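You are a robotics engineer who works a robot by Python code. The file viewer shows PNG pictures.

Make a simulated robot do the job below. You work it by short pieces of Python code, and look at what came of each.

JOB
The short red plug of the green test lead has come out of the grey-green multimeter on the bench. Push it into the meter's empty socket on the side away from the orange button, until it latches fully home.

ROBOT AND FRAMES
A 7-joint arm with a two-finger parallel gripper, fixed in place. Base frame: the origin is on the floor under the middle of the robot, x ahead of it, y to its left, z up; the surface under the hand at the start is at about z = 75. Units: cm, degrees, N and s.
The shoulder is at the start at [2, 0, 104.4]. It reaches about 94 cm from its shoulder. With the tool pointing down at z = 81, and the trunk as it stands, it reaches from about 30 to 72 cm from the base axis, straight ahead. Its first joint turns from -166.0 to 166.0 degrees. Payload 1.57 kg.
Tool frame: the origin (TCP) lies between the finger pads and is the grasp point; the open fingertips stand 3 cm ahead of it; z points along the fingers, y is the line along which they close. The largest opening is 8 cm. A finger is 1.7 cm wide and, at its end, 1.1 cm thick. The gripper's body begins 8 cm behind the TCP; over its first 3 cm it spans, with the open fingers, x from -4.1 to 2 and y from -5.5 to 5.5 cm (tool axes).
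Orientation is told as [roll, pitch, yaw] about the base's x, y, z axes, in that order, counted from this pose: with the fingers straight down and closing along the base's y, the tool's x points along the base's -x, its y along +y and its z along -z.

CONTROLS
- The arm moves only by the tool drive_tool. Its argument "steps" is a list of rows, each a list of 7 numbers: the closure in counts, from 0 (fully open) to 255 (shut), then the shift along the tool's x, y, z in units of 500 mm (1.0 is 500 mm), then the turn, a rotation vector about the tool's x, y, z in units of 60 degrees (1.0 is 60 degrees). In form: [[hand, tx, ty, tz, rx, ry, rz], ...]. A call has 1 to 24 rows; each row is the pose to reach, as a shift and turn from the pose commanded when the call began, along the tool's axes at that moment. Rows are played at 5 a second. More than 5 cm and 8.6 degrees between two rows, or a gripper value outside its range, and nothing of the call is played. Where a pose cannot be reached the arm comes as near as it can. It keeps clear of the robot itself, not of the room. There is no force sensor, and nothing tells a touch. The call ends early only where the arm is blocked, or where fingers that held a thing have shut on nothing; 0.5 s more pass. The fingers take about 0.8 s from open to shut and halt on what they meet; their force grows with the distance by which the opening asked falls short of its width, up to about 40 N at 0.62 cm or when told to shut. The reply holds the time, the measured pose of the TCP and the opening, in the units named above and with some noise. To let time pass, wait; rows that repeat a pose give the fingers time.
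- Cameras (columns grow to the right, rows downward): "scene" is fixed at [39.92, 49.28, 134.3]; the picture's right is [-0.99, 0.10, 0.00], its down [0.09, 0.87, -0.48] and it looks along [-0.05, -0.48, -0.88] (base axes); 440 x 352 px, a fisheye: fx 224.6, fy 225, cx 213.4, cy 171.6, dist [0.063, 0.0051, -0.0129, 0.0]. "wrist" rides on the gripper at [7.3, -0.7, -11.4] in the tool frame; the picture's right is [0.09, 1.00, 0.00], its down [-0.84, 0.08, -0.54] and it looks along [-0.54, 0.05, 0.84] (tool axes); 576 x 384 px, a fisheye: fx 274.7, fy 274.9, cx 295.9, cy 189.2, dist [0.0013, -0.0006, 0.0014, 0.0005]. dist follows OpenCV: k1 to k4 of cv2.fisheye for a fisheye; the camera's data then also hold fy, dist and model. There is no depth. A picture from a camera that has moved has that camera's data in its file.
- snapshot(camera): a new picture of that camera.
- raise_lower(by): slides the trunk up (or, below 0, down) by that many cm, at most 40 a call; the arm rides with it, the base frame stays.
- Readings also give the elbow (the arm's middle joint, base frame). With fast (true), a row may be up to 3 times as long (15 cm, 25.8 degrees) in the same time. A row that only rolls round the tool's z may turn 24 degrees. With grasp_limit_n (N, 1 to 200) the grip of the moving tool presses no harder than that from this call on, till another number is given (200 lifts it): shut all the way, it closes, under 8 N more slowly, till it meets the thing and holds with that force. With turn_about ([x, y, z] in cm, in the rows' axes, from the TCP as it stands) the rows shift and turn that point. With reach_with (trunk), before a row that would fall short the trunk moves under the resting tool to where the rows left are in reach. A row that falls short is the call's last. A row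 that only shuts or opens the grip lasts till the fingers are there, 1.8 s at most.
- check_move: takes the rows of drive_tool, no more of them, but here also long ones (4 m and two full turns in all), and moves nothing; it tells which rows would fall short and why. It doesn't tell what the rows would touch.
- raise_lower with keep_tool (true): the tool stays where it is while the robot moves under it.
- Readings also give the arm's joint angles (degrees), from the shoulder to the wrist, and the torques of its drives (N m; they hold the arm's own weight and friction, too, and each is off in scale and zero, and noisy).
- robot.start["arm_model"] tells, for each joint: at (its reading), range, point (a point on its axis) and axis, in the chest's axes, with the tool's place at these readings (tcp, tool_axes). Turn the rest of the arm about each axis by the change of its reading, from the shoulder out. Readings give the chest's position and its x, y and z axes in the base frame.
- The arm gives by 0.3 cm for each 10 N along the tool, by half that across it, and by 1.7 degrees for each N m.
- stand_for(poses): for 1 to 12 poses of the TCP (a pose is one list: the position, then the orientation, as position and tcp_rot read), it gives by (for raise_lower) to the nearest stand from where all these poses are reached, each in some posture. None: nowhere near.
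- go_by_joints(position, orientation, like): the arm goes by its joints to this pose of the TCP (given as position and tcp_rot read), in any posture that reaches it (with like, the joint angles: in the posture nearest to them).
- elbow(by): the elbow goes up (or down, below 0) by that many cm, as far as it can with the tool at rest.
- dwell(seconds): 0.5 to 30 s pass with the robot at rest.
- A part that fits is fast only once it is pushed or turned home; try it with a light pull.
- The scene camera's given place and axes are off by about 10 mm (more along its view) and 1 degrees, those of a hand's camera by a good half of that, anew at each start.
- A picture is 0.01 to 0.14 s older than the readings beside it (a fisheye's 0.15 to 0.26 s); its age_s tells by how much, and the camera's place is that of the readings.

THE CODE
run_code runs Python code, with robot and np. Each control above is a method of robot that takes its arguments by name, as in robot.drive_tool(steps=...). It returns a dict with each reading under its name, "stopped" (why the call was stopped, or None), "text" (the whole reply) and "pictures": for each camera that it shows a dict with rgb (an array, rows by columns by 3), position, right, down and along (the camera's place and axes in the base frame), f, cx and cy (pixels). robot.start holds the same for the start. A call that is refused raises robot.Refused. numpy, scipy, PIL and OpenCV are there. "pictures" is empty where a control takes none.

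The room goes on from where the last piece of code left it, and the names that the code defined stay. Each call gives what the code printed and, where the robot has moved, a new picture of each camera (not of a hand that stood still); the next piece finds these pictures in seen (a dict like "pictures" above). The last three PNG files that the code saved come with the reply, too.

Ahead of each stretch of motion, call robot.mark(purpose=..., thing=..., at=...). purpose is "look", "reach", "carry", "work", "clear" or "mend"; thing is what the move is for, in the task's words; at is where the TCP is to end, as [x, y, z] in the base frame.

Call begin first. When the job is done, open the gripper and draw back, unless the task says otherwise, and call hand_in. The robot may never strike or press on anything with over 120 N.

Request:
begin()

```text
The code runs in /workdir/runs/start0.
time_s: 0.0
position: [54.25, 13.07, 106.76]
tcp_rot: [0.0, 0.0, 0.1]
gripper_width: 7.98
joint angles: [-14.4, 26.3, -0.3, 79.1, 0.2, 74.6, 14.1]
joint torques: [-0.7, -17.5, 0.15, -5.56, 0.0, 0.2, 0.0]
elbow: [20.82, 4.8, 135.17]
trunk travel left (down, up): [-5.9, 5.6]
chest position: [-0.09, -0.02, 104.38]
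chest axes: [[1.0, 0.0, 0.0], [0.0, 1.0, 0.0], [0.0, 0.0, 1.0]]
at 0 s; pictures: scene, wrist
```

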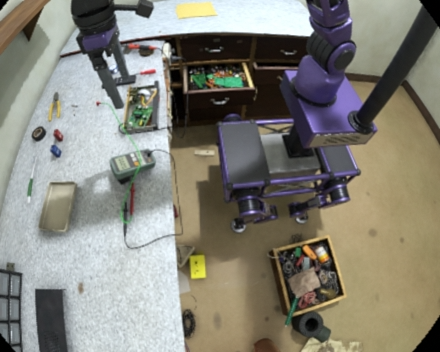

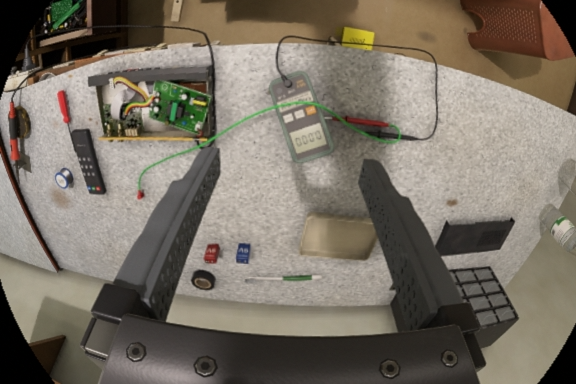

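```python
import cv2
from PIL import Image
print(robot.start.keys())
for k,v in robot.start.items():
    if k not in('pictures',): print(k, v)
for c,p in robot.start['pictures'].items():
    print(c,{k:(v if k!='rgb' else v.shape) for k,v in p.items()})
def crop(p,x0,y0,x1,y1,s,name):
    a=p['rgb'] if isinstance(p,dict) else p
    im=cv2.resize(np.ascontiguousarray(a[y0:y1,x0:x1]),None,fx=s,fy=s,interpolation=cv2.INTER_CUBIC)
    Image.fromarray(im).save(name)
S0=robot.start['pictures']
crop(S0['wrist'],100,20,460,240,4,'a.png')
crop(S0['scene'],60,60,200,260,6,'b.png')
```

```text
dict_keys(['stopped', 'text', 'time_s', 'position', 'tcp_rot', 'gripper_width', 'joint angles', 'joint torques', 'elbow', 'trunk travel left (down, up)', 'chest position', 'chest axes', 'pictures', 'arm_model'])
stopped None
text time_s: 0.0
position: [54.25, 13.07, 106.76]
tcp_rot: [0.0, 0.0, 0.1]
gripper_width: 7.98
joint angles: [-14.4, 26.3, -0.3, 79.1, 0.2, 74.6, 14.1]
joint torques: [-0.7, -17.5, 0.15, -5.56, 0.0, 0.2, 0.0]
elbow: [20.82, 4.8, 135.17]
trunk travel left (down, up): [-5.9, 5.6]
chest position: [-0.09, -0.02, 104.38]
chest axes: [[1.0, 0.0, 0.0], [0.0, 1.0, 0.0], [0.0, 0.0, 1.0]]
time_s 0.0
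position [54.25, 13.07, 106.76]
tcp_rot [0.0, 0.0, 0.1]
gripper_width 7.98
joint angles [-14.4, 26.3, -0.3, 79.1, 0.2, 74.6, 14.1]
joint torques [-0.7, -17.5, 0.15, -5.56, 0.0, 0.2, 0.0]
elbow [20.82, 4.8, 135.17]
trunk travel left (down, up) [-5.9, 5.6]
chest position [-0.09, -0.02, 104.38]
chest axes [[1.0, 0.0, 0.0], [0.0, 1.0, 0.0], [0.0, 0.0, 1.0]]
arm_model {'at': [-14.42, 26.29, -0.33, 79.13, 0.15, 74.59, 14.08], 'range': [[-164.0, 164.0], [-84.0, 118.0], [-147.0, 147.0], [2.0, 147.0], [-164.0, 164.0], [-115.0, 115.0], [-172.0, 172.0]], 'point': [[2.0, 0.0, -15.0], [2.0, 0.0, 0.0], [6.63, 1.19, 9.68], [20.57, 4.76, 30.68], [31.97, 7.63, 31.18], [54.22, 13.21, 24.85], [54.22, 13.21, 17.85]], 'axis': [[0.0, 0.0, -1.0], [-0.2491, 0.9685, 0.0], [0.4289, 0.1103, 0.8966], [-0.2441, 0.9698, -0.0026], [0.935, 0.2346, -0.2658], [-0.2434, 0.9699, 0.0], [0.0, 0.0, -1.0]], 'slides': [False, False, False, False, False, False, False], 'tcp': [54.22, 13.21, 2.35], 'tool_axes': [[-1.0, -0.0001, 0.0], [-0.0001, 1.0, 0.0], [0.0, 0.0, -1.0]]}
scene {'position': array([ 39.92,  49.28, 134.3 ]), 'right': array([-0.9945,  0.1046,  0.    ]), 'down': array([ 0.0917,  0.8719, -0.481 ]), 'along': array([-0.0503, -0.4783, -0.8767]), 'f': 224.6, 'cx': 213.4, 'cy': 171.6, 'fy': 225.0, 'dist': array([ 0.063 ,  0.0051, -0.0129,  0.    ]), 'model': 'fisheye', 'age_s': 0.213, 'rgb': (352, 440, 3)}
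wrist {'position': array([ 46.86,  12.65, 118.27]), 'right': array([-9.410e-02,  9.955e-01,  2.000e-04]), 'down': array([0.8368, 0.079 , 0.5418]), 'along': array([ 0.5394,  0.0511, -0.8405]), 'f': 274.7, 'cx': 295.9, 'cy': 189.2, 'fy': 274.9, 'dist': array([ 0.0013, -0.0006,  0.0014,  0.0005]), 'model': 'fisheye', 'age_s': 0.235, 'rgb': (384, 576, 3)}
at 0 s; pictures: a.png, b.png
```

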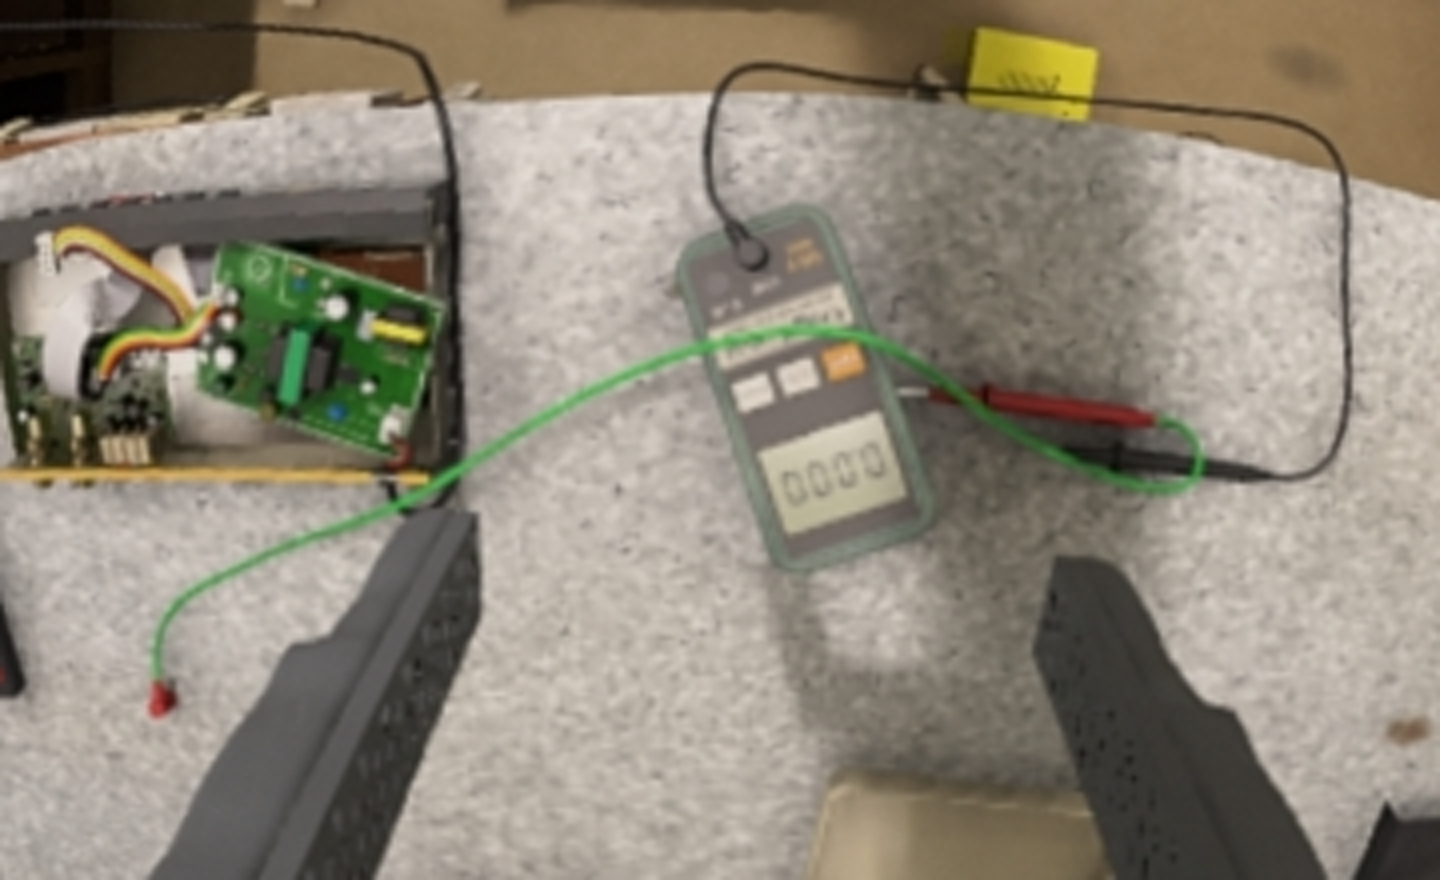

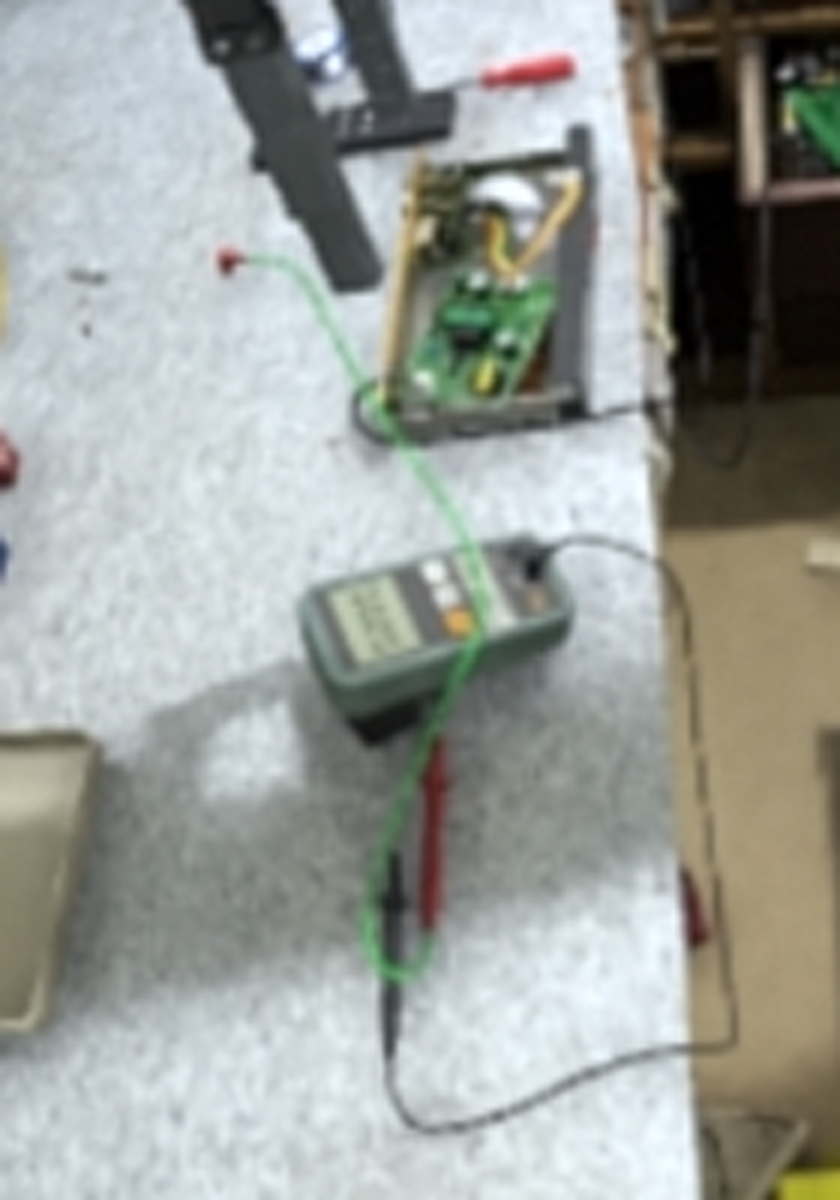

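```python
from scipy.spatial.transform import Rotation as Rot
from scipy.optimize import least_squares
np.set_printoptions(precision=3,suppress=True,linewidth=160)
def Rcam(p): return np.stack([p['right'],p['down'],p['along']],1)
def rayc(p,u,v):
    x=(u-p['cx'])/p['f']; y=(v-p['cy'])/p['fy']; td=np.hypot(x,y); k=p['dist']; t=td
    for _ in range(20):
        t=td/(1+k[0]*t**2+k[1]*t**4+k[2]*t**6+k[3]*t**8)
    s=np.sin(t)/max(td,1e-9)
    return np.array([x*s,y*s,np.cos(t)])
def ray(p,u,v):
    d=Rcam(p)@rayc(p,u,v); return np.array(p['position'],float),d/np.linalg.norm(d)
def projc(p,c):
    c=np.asarray(c,float); r=np.hypot(c[...,0],c[...,1]); t=np.arctan2(r,c[...,2]); k=p['dist']
    td=t*(1+k[0]*t**2+k[1]*t**4+k[2]*t**6+k[3]*t**8); s=td/np.maximum(r,1e-9)
    return np.stack([p['cx']+p['f']*c[...,0]*s,p['cy']+p['fy']*c[...,1]*s],-1)
def proj(p,X): return projc(p,(np.asarray(X,float)-p['position'])@Rcam(p))
def onz(p,u,v,z):
    o,d=ray(p,u,v); return o+d*(z-o[2])/d[2]
def tri(obs):
    A=np.zeros((3,3));b=np.zeros(3);rs=[ray(*o) for o in obs]
    for o,d in rs:
        M=np.eye(3)-np.outer(d,d);A+=M;b+=M@o
    X=np.linalg.solve(A,b)
    return X,[round(float(np.linalg.norm(np.cross(X-o,d))),2) for o,d in rs]
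def avg(cam,n=8):
    ps=[robot.snapshot(camera=cam)['pictures'][cam] for _ in range(n)]
    q=dict(ps[-1]); q['rgbf']=np.mean([p['rgb'].astype(float) for p in ps],0); q['rgb']=q['rgbf'].round().astype(np.uint8)
    for k in('position','right','down','along'): q[k]=np.mean([p[k] for p in ps],0)
    return q
W0=avg('wrist');C0=avg('scene')
print(W0['position'],W0['along'])
crop(W0,120,165,170,215,16,'a.png')
crop(C0,85,90,125,120,20,'b.png')
crop(W0,255,55,355,175,9,'c.png')
```

```text
[ 46.86  12.65 118.27] [ 0.539  0.051 -0.841]
at 0 s; pictures: a.png, b.png, c.png
```

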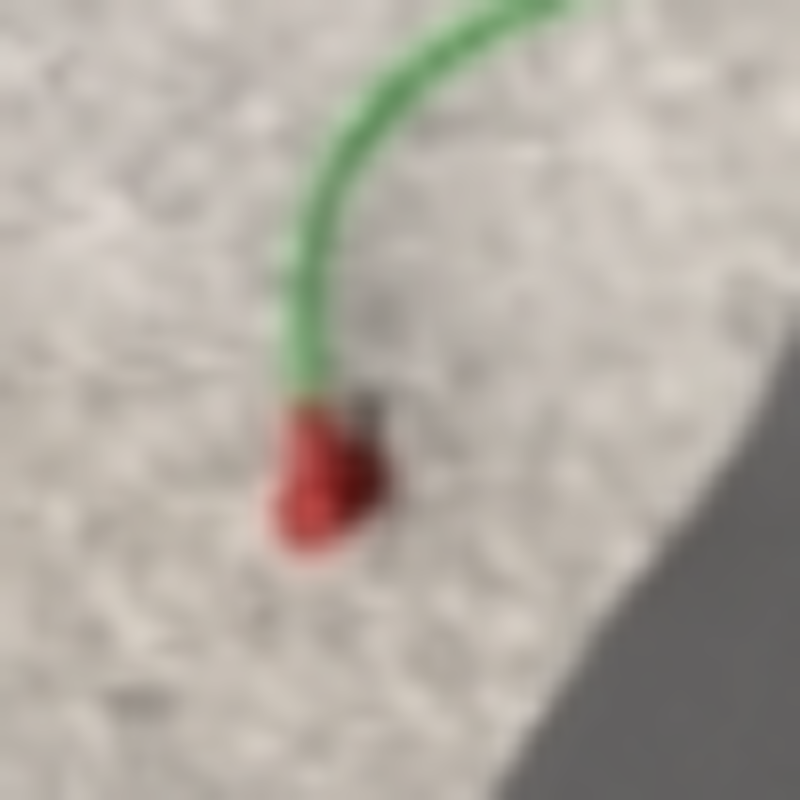

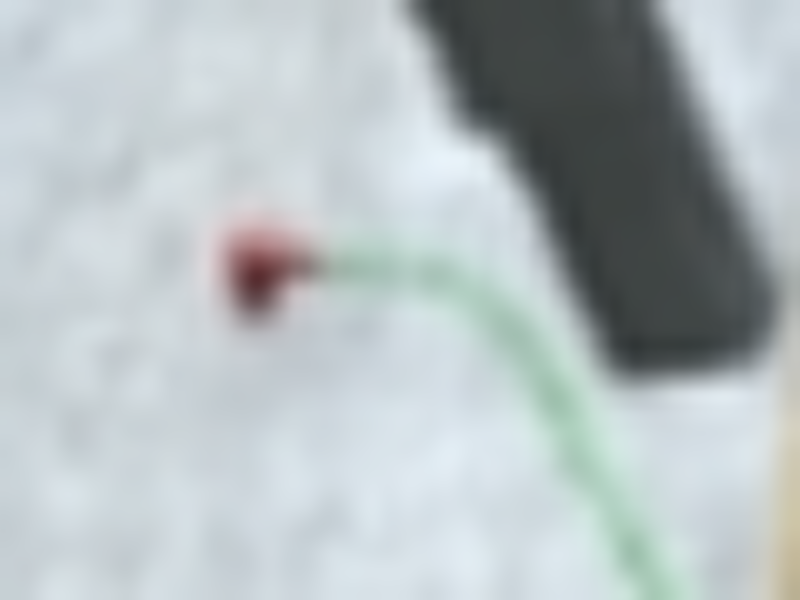

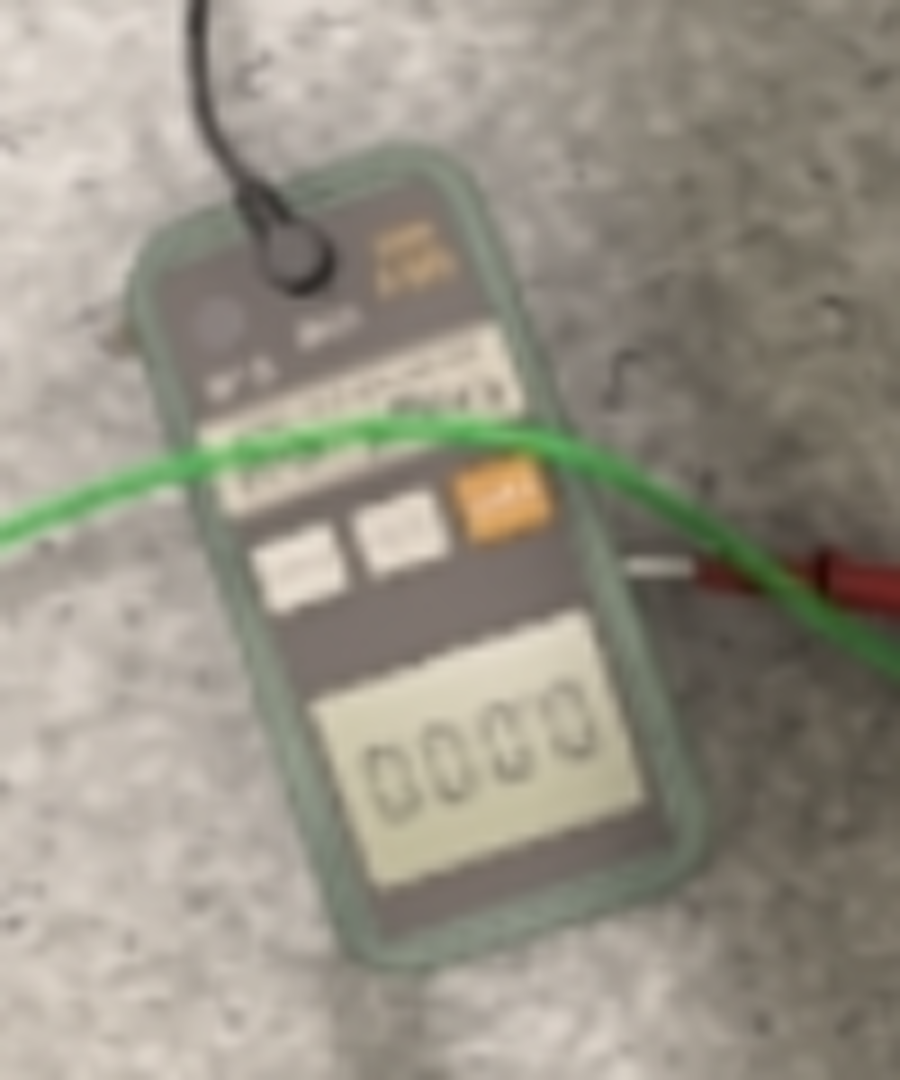

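```python
crop(C0,105,143,165,190,16,'a.png')
print('plug top',tri([(W0,120+308/16-.5,165+512/16-.5),(C0,85+255/20-.5,90+240/20-.5)]))
print('plug bottom',onz(W0,120+360/16-.5,165+475/16-.5,75),onz(C0,85+255/20-.5,90+305/20-.5,75))
```

```text
plug top (array([ 77.358, -15.678,  78.964]), [0.56, 0.56])
plug bottom [ 78.957 -17.159  75.   ] [ 80.302 -18.834  75.   ]
at 0 s; pictures: a.png
```

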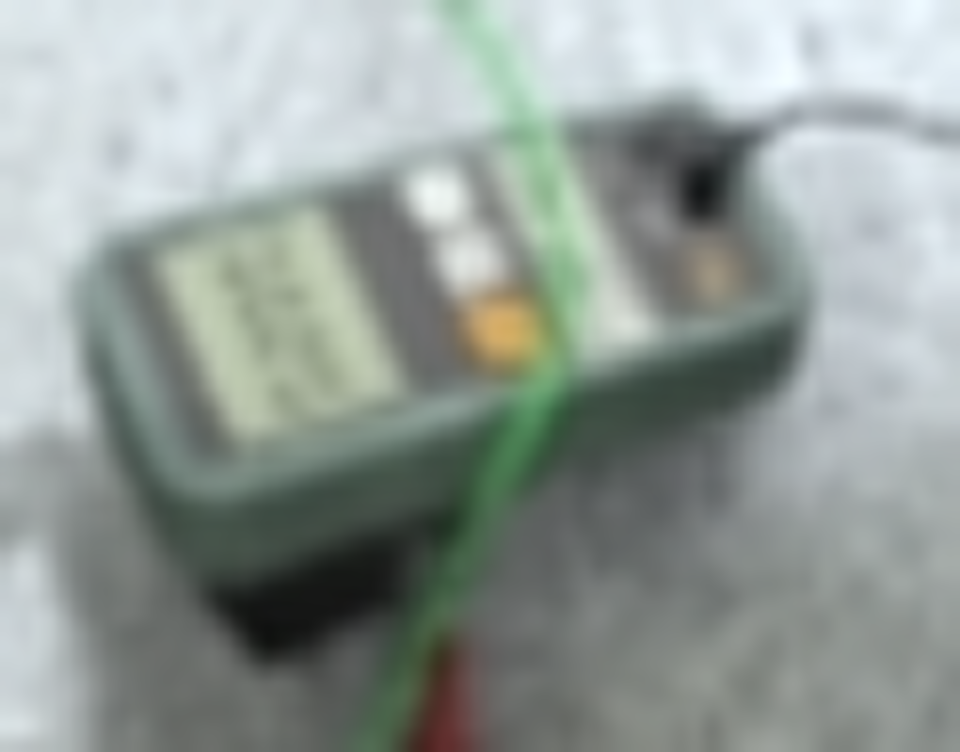

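```python
w=lambda x,y:(W0,255+x/9-.5,55+y/9-.5)
c=lambda x,y:(C0,105+x/16-.5,143+y/16-.5)
pts={'lcd_bl(-y)':(w(311,707),c(322,203)),'lcd_b(+y)':(w(583,610),c(408,388)),'lcd_t(+y)':(w(647,799),c(238,445)),'lcd_t(-y)':(w(378,890),c(153,255)),
'orange':(w(503,497),c(500,328)),'mid':(w(401,533),c(468,262)),'white':(w(299,568),c(435,195)),'label':(w(413,260),c(712,272)),'blk':(w(293,257),c(700,160))}
P={}
for k,o in pts.items():
    X,e=tri(o);P[k]=X;print(k,X,e)
A=np.array([P[k] for k in P if k not in('blk',)])
m=A.mean(0);n=np.linalg.svd(A-m)[2][2];n*=np.sign(n[2]);print(m,n,np.degrees(np.arccos(n[2])))
o,d=ray(*w(218,323));print('socket',o+d*((m-o)@n)/(d@n))
for z in (80,85,90):
  for pit in (0,-10,-20,-30):
    print(z,pit,robot.stand_for(poses=[[78,-16,z,0,pit,0]])['text'])
```

```text
lcd_bl(-y) [61.26  13.035 82.381] [0.49, 0.49]
lcd_b(+y) [59.274 17.051 82.338] [0.49, 0.49]
lcd_t(+y) [62.012 18.348 83.088] [0.5, 0.5]
lcd_t(-y) [64.024 14.324 83.132] [0.55, 0.55]
orange [57.793 15.68  81.839] [0.54, 0.54]
mid [58.533 14.191 81.775] [0.53, 0.53]
white [59.266 12.681 81.774] [0.55, 0.55]
label [54.422 14.005 80.458] [0.47, 0.47]
blk [54.422 12.206 81.423] [0.53, 0.53]
[59.573 14.914 82.098] [-0.257 -0.114  0.96 ] 16.358334088012867
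socket [55.211 11.065 80.47 ]
80 0 by: None
80 -10 by: None
80 -20 by: None
80 -30 by: 0.0
85 0 by: None
85 -10 by: None
85 -20 by: None
85 -30 by: 0.0
90 0 by: None
90 -10 by: None
90 -20 by: None
90 -30 by: 0.0
at 0 s; pictures: scene, wrist
```

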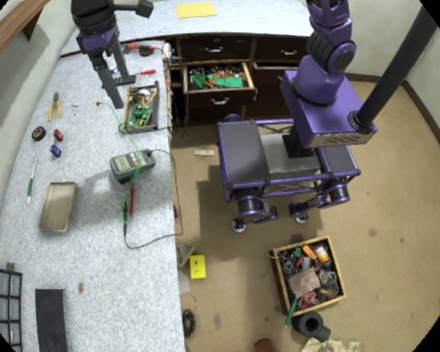

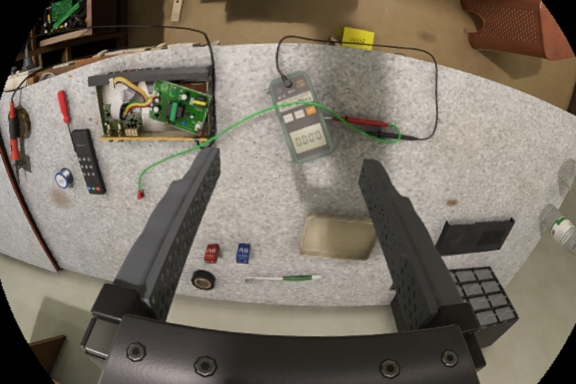

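```python
for z in (77,78,79):
    a=onz(W0,120+308/16-.5,165+512/16-.5,z);b=onz(W0,120+305/16-.5,165+330/16-.5,z)
    a2=onz(C0,85+255/20-.5,90+258/20-.5,z);b2=onz(C0,85+380/20-.5,90+265/20-.5,z)
    print(z,a,np.degrees(np.arctan2(*(a-b)[[1,0]])),a2,np.degrees(np.arctan2(*(a2-b2)[[1,0]])))
print('stain',tri([(W0,451.5,202.3),(C0,80.5,287.5)]))
for xy in ([75,-15],[76,-15.5],[77,-16],[78,-16.5],[79,-17]):
    for pit in range(-10,-40,-2):
        r=robot.stand_for(poses=[[*xy,79,0,pit,-12]])
        if r['by'] is not None:
            print(xy,pit,r['by'],end=' | ')
            if r['by']==0: break
    print()
crop(W0,130,85,420,215,5,'a.png')
crop(C0,85,90,175,230,8,'b.png')
```

```text
77 [ 78.146 -16.754  77.   ] -13.060494754467726 [ 79.261 -17.947  77.   ] -16.038043969807802
78 [ 77.387 -16.041  78.   ] -13.06049475446785 [ 78.575 -16.774  78.   ] -16.03804396980831
79 [ 76.629 -15.329  79.   ] -13.06049475446776 [ 77.888 -15.601  79.   ] -16.03804396980804
stain (array([74.813, 48.741, 76.005]), [0.54, 0.54])
[75, -15] -18 0.0 | 
[76, -15.5] -22 0.0 | 
[77, -16] -24 0.0 | 
[78, -16.5] -28 0.0 | 
[79, -17] -32 0.0 |
at 0 s; pictures: scene, wrist, a.png, b.png
```

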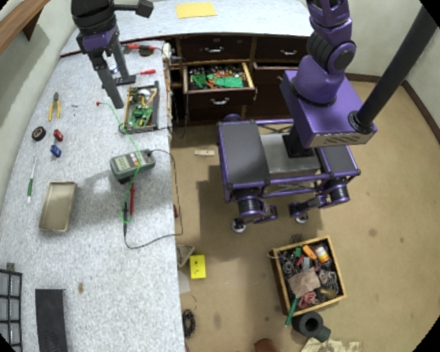

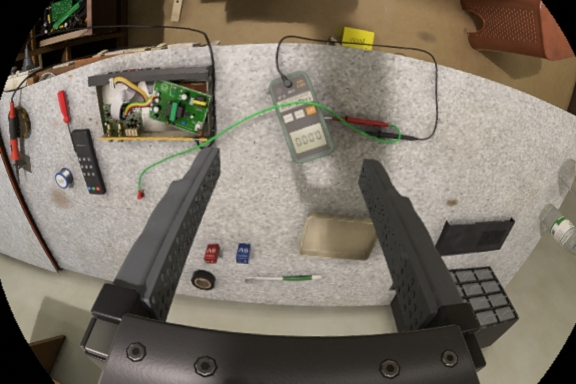

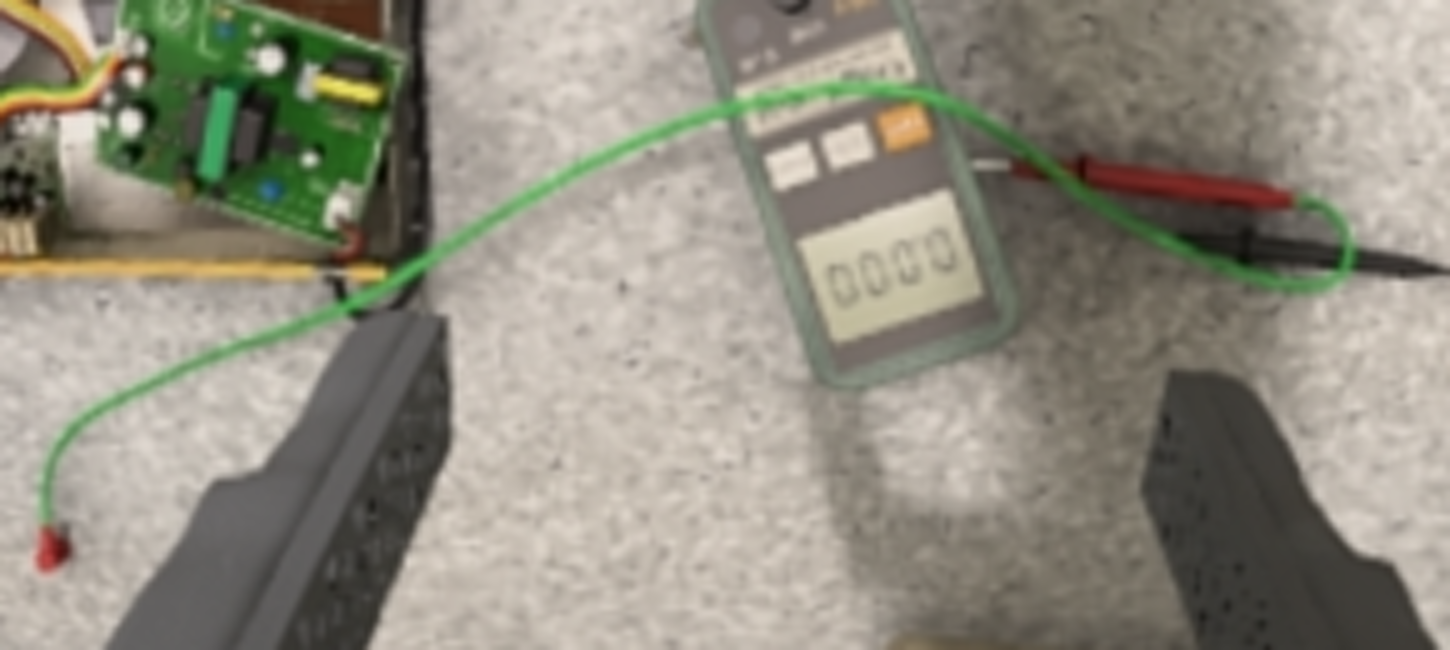

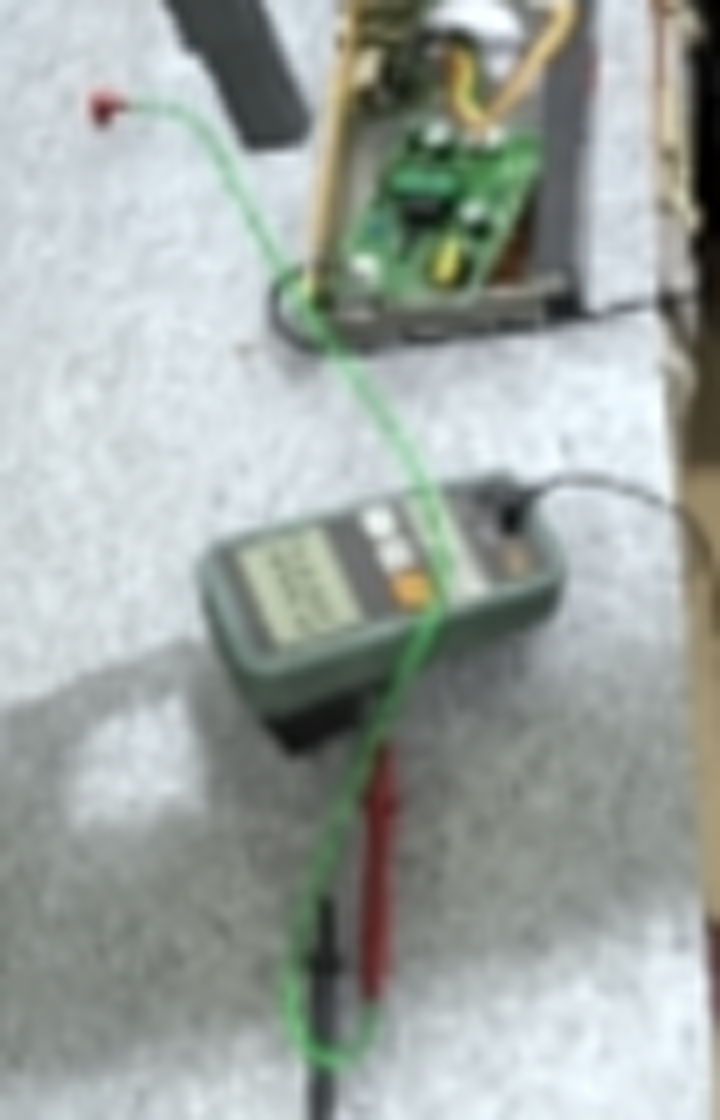

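```python
R0=np.diag([-1.,1,-1])
def Rof(rpy): return Rot.from_euler('xyz',rpy,degrees=True).as_matrix()@R0
def rpyof(R): return Rot.from_matrix(R@R0).as_euler('xyz',degrees=True)
cmd={'p':np.array(robot.start['position'],float),'R':Rof([0,0,0.05]),'g':0}
def cnt(wd): return float(np.clip(255*(1-wd/8.0),0,255))
def rows_of(poses):
    return [[float(g),*map(float,cmd['R'].T@(p-cmd['p'])/50),*map(float,Rot.from_matrix(cmd['R'].T@R).as_rotvec(degrees=True)/60)] for p,R,g in poses]
def line(p,R=None,g=None,n=None,v=2.5,wv=5.5,ease=True):
    p=np.array(p,float);R=cmd['R'] if R is None else R;g=cmd['g'] if g is None else g
    rv=Rot.from_matrix(cmd['R'].T@R).as_rotvec()
    if n is None: n=int(max(2,np.ceil(max(np.linalg.norm(p-cmd['p'])/v,np.degrees(np.linalg.norm(rv))/wv))))
    out=[]
    for i in range(1,n+1):
        t=i/n;s=(0.5*t+0.5*(3*t*t-2*t**3)) if ease else t
        out.append((cmd['p']+(p-cmd['p'])*s,cmd['R']@Rot.from_rotvec(rv*s).as_matrix(),cmd['g']+(g-cmd['g'])*t))
    return out
LOG=[]
def play(poses,**kw):
    r=robot.drive_tool(steps=rows_of(poses),**kw)
    cmd['p'],cmd['R'],cmd['g']=poses[-1]
    print(r['text']);print('cmd',cmd['p'],rpyof(cmd['R']),'stopped',r['stopped'])
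    LOG.append((dict(cmd),r));return r
V=[]
def view(r,n=8):
    q=avg('wrist',n);q['tp']=np.array(r['position'],float);q['tR']=Rof(r['tcp_rot']);q['cp']=cmd['p'].copy();q['cR']=cmd['R'].copy();q['gw']=r['gripper_width'];V.append(q);return q
W0['tp']=cmd['p'].copy();W0['tR']=Rof(robot.start['tcp_rot']);W0['cp']=cmd['p'].copy();W0['cR']=cmd['R'].copy();W0['gw']=7.98;V.append(W0)
robot.mark(purpose='reach',thing='short red plug of the green test lead',at=[76.5,-16,79.5])
r=play(line([59,3.5,97],Rof([0,-7,-4]),cnt(6.5)))
W1=view(r)
print(W1['tR'].T@(W1['position']-W1['tp']),W0['tR'].T@(W0['position']-W0['tp']))
print(W1['tR'].T@Rcam(W1),W0['tR'].T@Rcam(W0))
u,v=proj(W1,[58,14,82]).astype(int);print(u,v);crop(W1,u-65,v-65,u+65,v+65,8,'a.png')
u,v=proj(W1,[77.4,-16,78]).astype(int);print(u,v);crop(W1,u-25,v-25,u+25,v+25,16,'b.png')
```

```text
time_s: 1.7
position: [58.86, 3.71, 97.14]
tcp_rot: [0.1, -7.0, -3.9]
gripper_width: 6.5
joint angles: [-6.1, 31.6, -2.9, 87.4, 0.8, 54.1, 7.1]
joint torques: [-0.77, -18.67, -0.15, -5.37, -0.09, -0.04, 0.06]
elbow: [23.68, 2.14, 133.08]
joints allow a turn about the tool's z of: [200.0, -220.0]
trunk travel left (down, up): [-5.9, 5.6]
chest position: [-0.09, -0.02, 104.39]
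chest axes: [[1.0, 0.0, 0.0], [0.0, 1.0, 0.0], [0.0, 0.0, 1.0]]
cmd [59.   3.5 97. ] [ 0. -7. -4.] stopped None
[  7.368  -0.684 -11.404] [  7.391  -0.407 -11.51 ]
[[ 0.093 -0.837 -0.539]
 [ 0.996  0.079  0.05 ]
 [ 0.001 -0.542  0.841]] [[ 0.092 -0.837 -0.539]
 [ 0.996  0.078  0.05 ]
 [-0.    -0.542  0.841]]
401 88
168 198
at 2 s; pictures: scene, wrist, a.png, b.png
```

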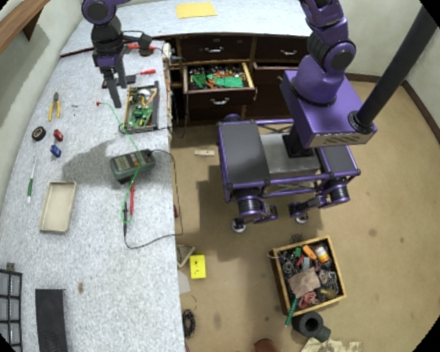

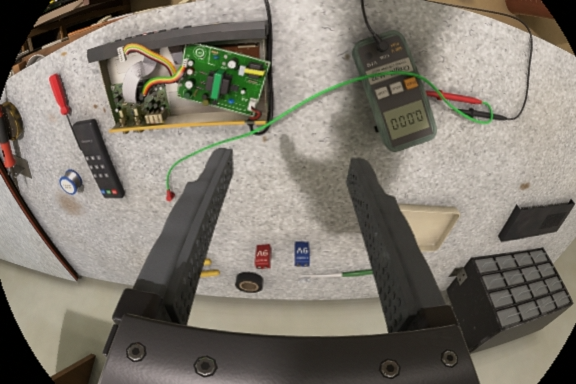

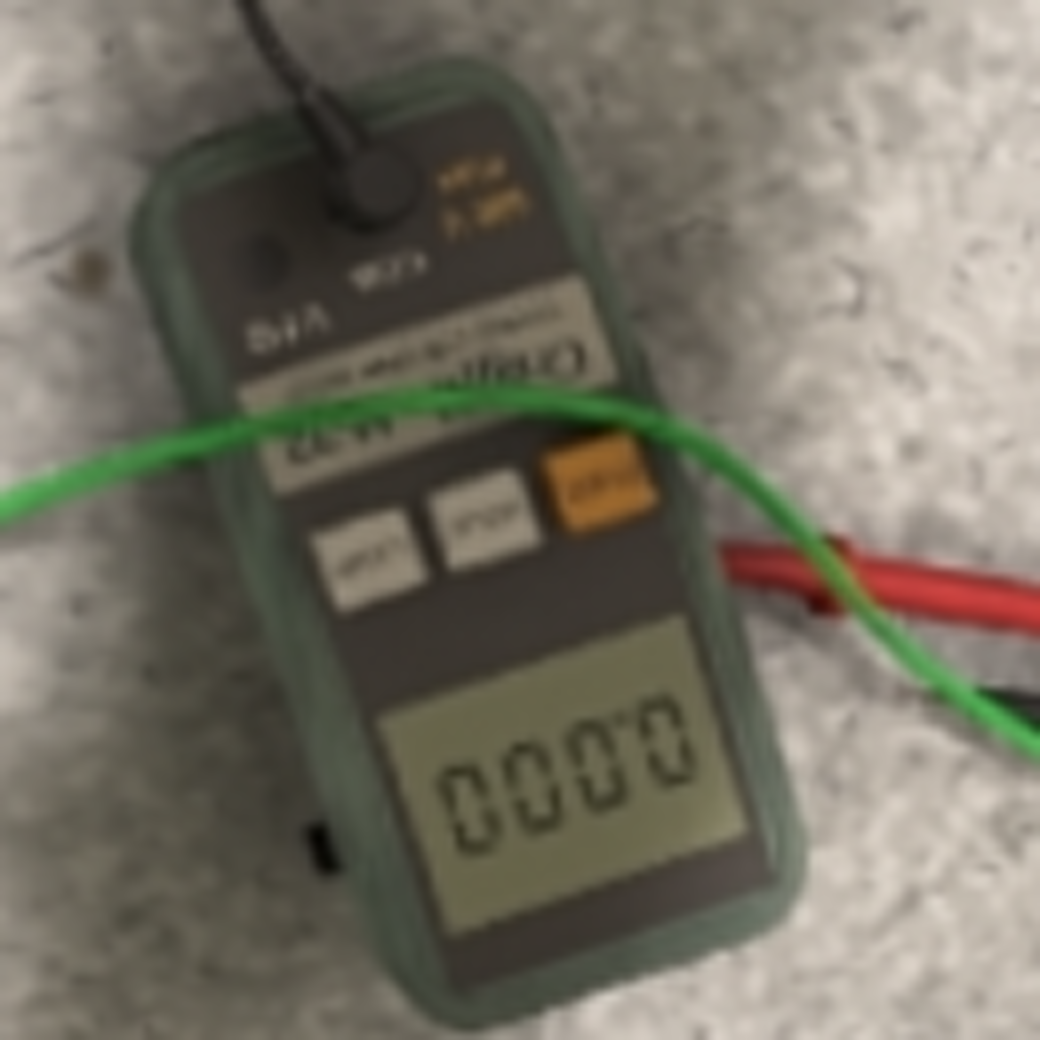

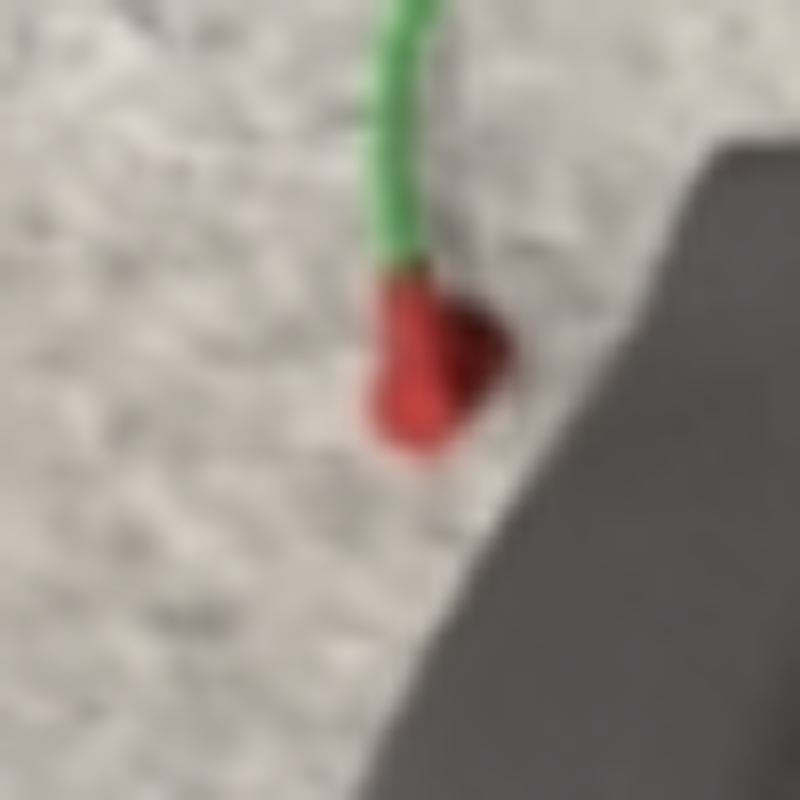

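```python
for i in range(4):
    s=robot.snapshot(camera='wrist');print({k:v for k,v in s.items() if k!='pictures'},s['pictures']['wrist']['position'])
top=[(W0,120+308/16-.5,165+512/16-.5),(W1,143+413/16-.5,173+415/16-.5)]
print(tri(top))
bot=[(W0,120+355/16-.5,165+478/16-.5),(W1,143+475/16-.5,173+348/16-.5)]
print(tri(bot))
w1=lambda x,y:(W1,336+x/8-.5,23+y/8-.5)
pts={'lcd_b(-y)':(w(311,707),w1(377,719)),'lcd_b(+y)':(w(583,610),w1(680,614)),'lcd_t(+y)':(w(647,799),w1(747,832)),'lcd_t(-y)':(w(378,890),w1(450,940)),
'orange':(w(503,497),w1(603,484)),'mid':(w(401,533),w1(487,519)),'white':(w(299,568),w1(370,561)),'sock':(w(218,323),w1(267,262)),'blk':(w(293,257),w1(380,181))}
for k,o in pts.items():
    X,e=tri(o);P[k]=X;print(k,X,e)
```

```text
{'stopped': None, 'text': 'taken', 'taken': ''} [ 50.13   3.6  107.56]
{'stopped': None, 'text': 'taken', 'taken': ''} [ 50.13   3.6  107.56]
{'stopped': None, 'text': 'taken', 'taken': ''} [ 50.13   3.6  107.56]
{'stopped': None, 'text': 'taken', 'taken': ''} [ 50.13   3.6  107.56]
(array([ 77.867, -16.492,  77.368]), [0.0, 0.0])
(array([ 78.132, -16.399,  76.106]), [0.08, 0.08])
lcd_b(-y) [61.459 13.029 80.525] [0.0, 0.0]
lcd_b(+y) [59.445 17.241 80.347] [0.03, 0.03]
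lcd_t(+y) [62.158 18.555 81.493] [0.02, 0.02]
lcd_t(-y) [64.197 14.37  81.599] [0.05, 0.05]
orange [57.763 15.758 80.155] [0.05, 0.05]
mid [58.513 14.209 80.113] [0.03, 0.03]
white [59.246 12.638 80.203] [0.05, 0.05]
sock [55.577 11.005 78.965] [0.03, 0.03]
blk [54.186 12.115 79.86 ] [0.0, 0.0]
at 2 s; pictures: none, as the robot has not moved
```

```python
print('box corner',tri([(W0,98,138.5),(W1,110,130.5)]),tri([(W0,207,140),(W1,266,121)]))
Rg=Rof([0,-24,-13]);pg=np.array([77.9,-16.5,76.6])-3*Rg[:,2];pp=pg-7*Rg[:,2]
path=line(pp,Rg,cnt(3.5))
ck=robot.check_move(steps=rows_of(path+[(pg,Rg,cnt(3.5))]));print(ck['text'])
```

```text
box corner (array([ 64.271, -21.564,  79.332]), [0.17, 0.17]) (array([63.893,  0.203, 79.226]), [0.13, 0.13])
every row is in reach
at 2 s; pictures: scene, wrist
```

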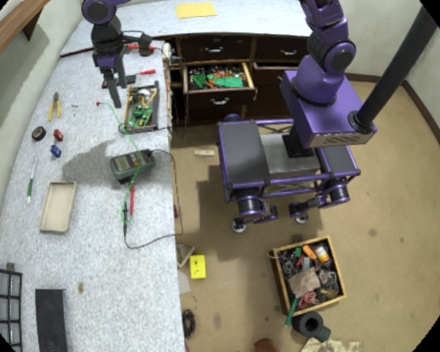

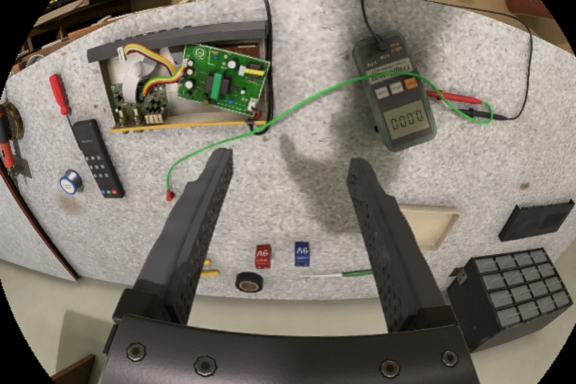

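```python
r=play(path)
W2=view(r)
print(W2['tR'].T@(W2['position']-W2['tp']),W2['cR'].T@(W2['position']-W2['cp']))
u,v=proj(W2,[77.9,-16.5,76.6]).astype(int);print(u,v);crop(W2,u-30,v-35,u+30,v+25,16,'b.png')
crop(W2,200,80,400,240,6,'a.png')
```

```text
time_s: 4.3
position: [73.73, -15.44, 85.82]
tcp_rot: [0.4, -23.9, -13.2]
gripper_width: 3.5
joint angles: [10.3, 57.3, -3.5, 63.0, 4.4, 35.8, -1.4]
joint torques: [-0.59, -24.42, 0.1, -5.44, -0.04, -0.32, -0.04]
elbow: [33.82, -5.99, 120.76]
joints allow a turn about the tool's z of: [200.0, -200.0]
trunk travel left (down, up): [-5.9, 5.6]
chest position: [-0.09, -0.02, 104.39]
chest axes: [[1.0, 0.0, 0.0], [0.0, 1.0, 0.0], [0.0, 0.0, 1.0]]
cmd [ 73.937 -15.585  85.735] [  0. -24. -13.] stopped None
[  7.303  -0.583 -11.586] [  7.464  -0.529 -11.768]
293 122
at 4 s; pictures: scene, wrist, b.png, a.png
```

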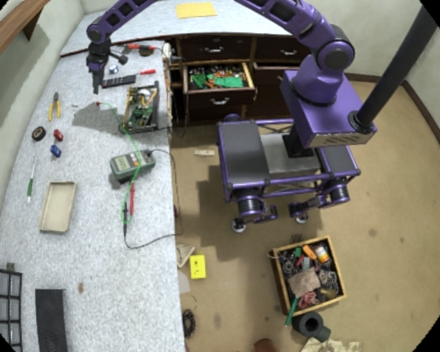

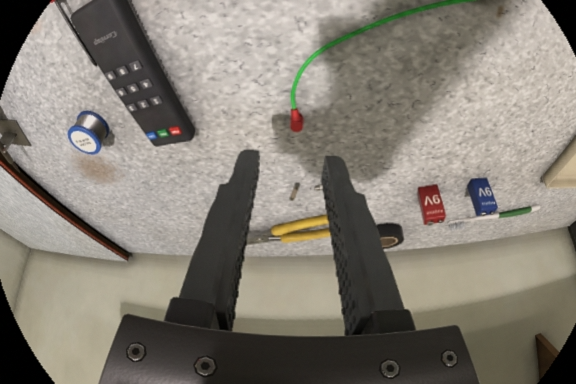

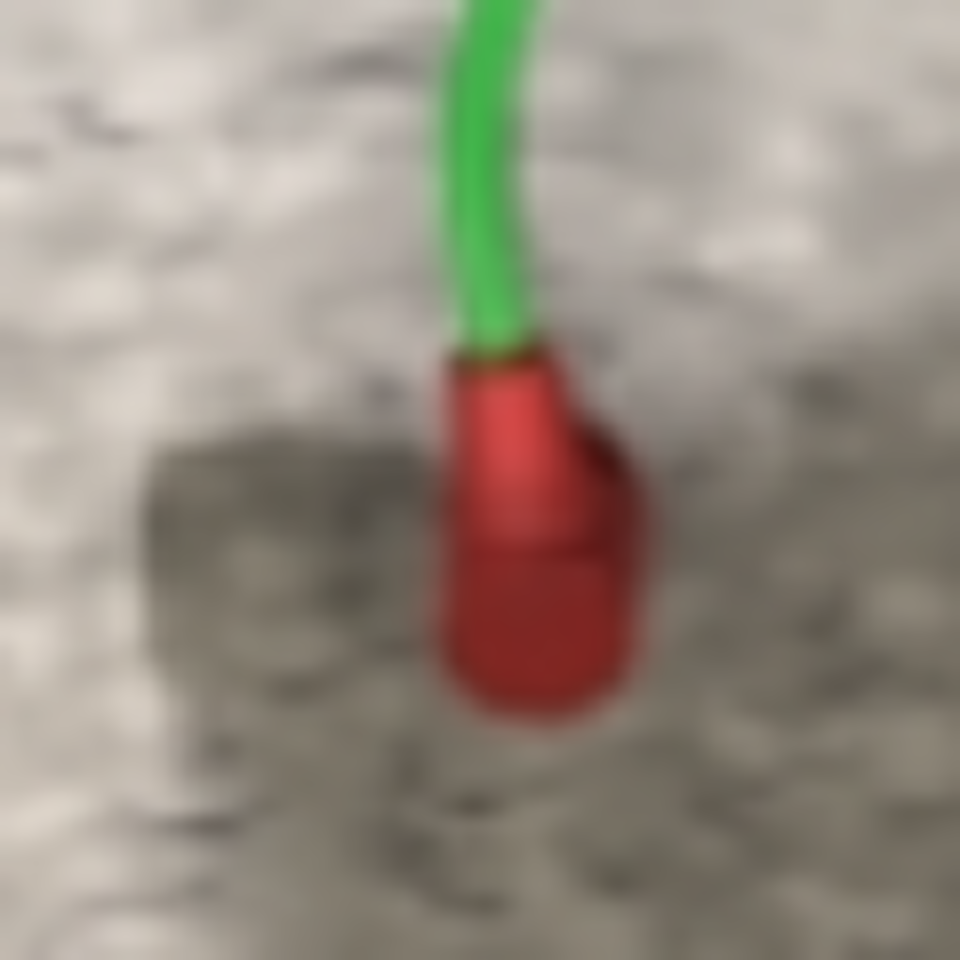

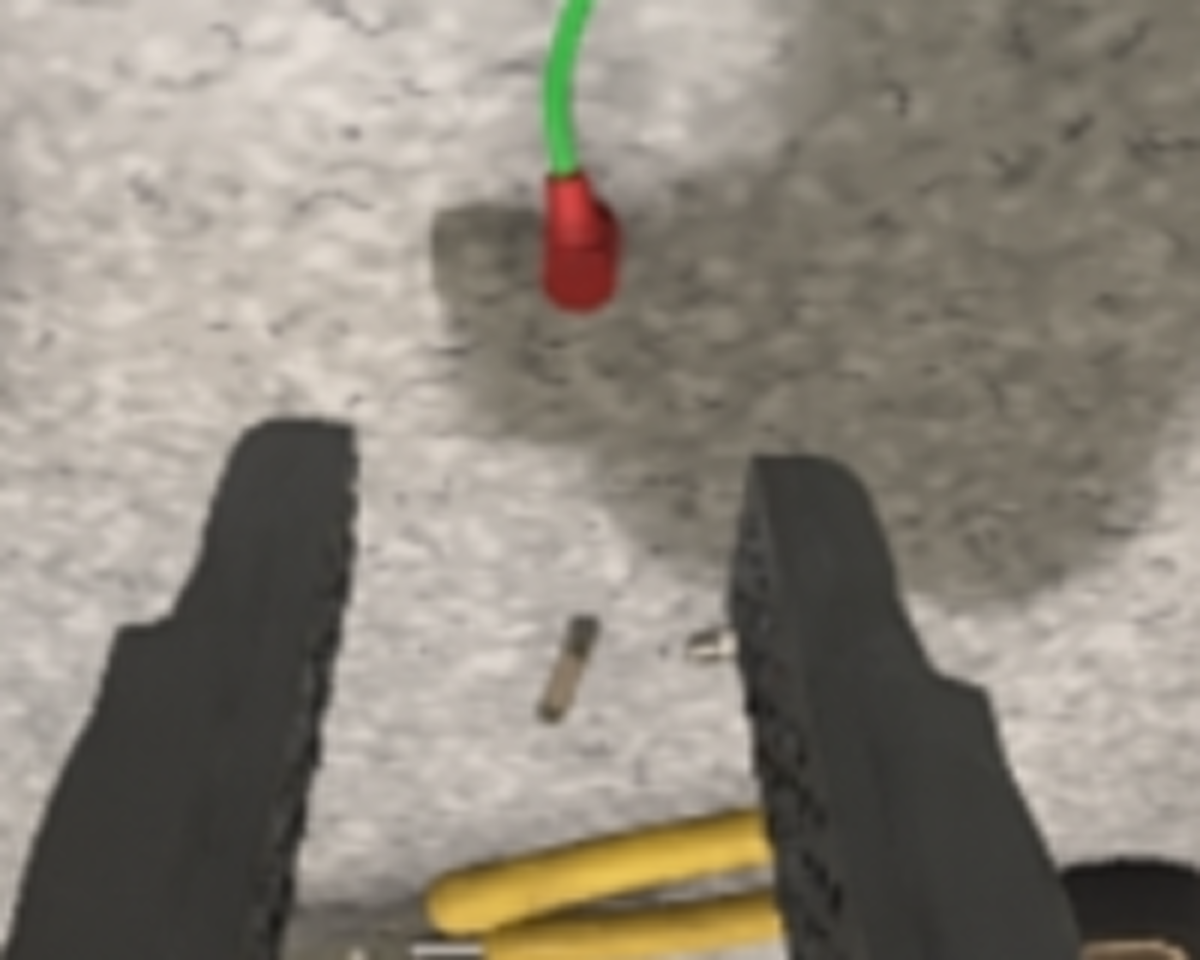

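```python
AM=robot.start['arm_model']
def fk(r):
    q=np.array(r['joint angles'])-AM['at'];p=np.array(AM['tcp'],float);R=np.array(AM['tool_axes'],float).T
    for i in range(6,-1,-1):
        a=np.array(AM['axis'][i]);Ri=Rot.from_rotvec(a/np.linalg.norm(a)*np.radians(q[i])).as_matrix();c_=np.array(AM['point'][i])
        p=c_+Ri@(p-c_);R=Ri@R
    return p+r['chest position'],R
for q,r_ in zip(V,[robot.start,LOG[0][1],LOG[1][1]]):
    q['fp'],q['fR']=fk(r_)
    print(q['fp'],q['tp'],q['cp'],rpyof(q['fR']),rpyof(q['tR']),q['fR'].T@(q['position']-q['fp']))
    print('   ',Rot.from_matrix(q['fR'].T@Rcam(q)).as_rotvec(degrees=True),Rot.from_matrix(q['tR'].T@Rcam(q)).as_rotvec(degrees=True))
def ortho(p,O,ex,ey,nx,ny,res):
    gx,gy=np.meshgrid(np.arange(nx)*res,np.arange(ny)*res)
    X=np.asarray(O,float)+gx[...,None]*np.asarray(ex,float)+gy[...,None]*np.asarray(ey,float);uv=proj(p,X).astype(np.float32)
    return cv2.remap(p['rgbf'].astype(np.float32),uv[...,0],uv[...,1],cv2.INTER_CUBIC),uv
ims=[ortho(q,[48,-40,75],[0,1,0],[1,0,0],800,520,0.1)[0] for q in V]
Image.fromarray(np.clip(np.vstack(ims),0,255).astype(np.uint8)).save('a.png')
```

```text
[ 54.135  13.217 106.739] [ 54.25  13.07 106.76] [ 54.25  13.07 106.76] [ 0.062  0.005 -0.021] [0.  0.  0.1] [  7.276  -0.557 -11.531]
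    [-26.524 -24.202  82.063] [-26.552 -24.189  82.197]
[58.787  3.652 97.044] [58.86  3.71 97.14] [59.   3.5 97. ] [ 0.046 -6.998 -3.811] [ 0.1 -7.  -3.9] [  7.289  -0.618 -11.49 ]
    [-26.525 -24.218  82.246] [-26.503 -24.221  82.149]
[ 73.691 -15.469  85.764] [ 73.73 -15.44  85.82] [ 73.937 -15.585  85.735] [  0.318 -24.011 -13.256] [  0.4 -23.9 -13.2] [  7.228  -0.573 -11.638]
    [-26.535 -24.213  82.146] [-26.524 -24.39   82.147]
at 4 s; pictures: a.png
```

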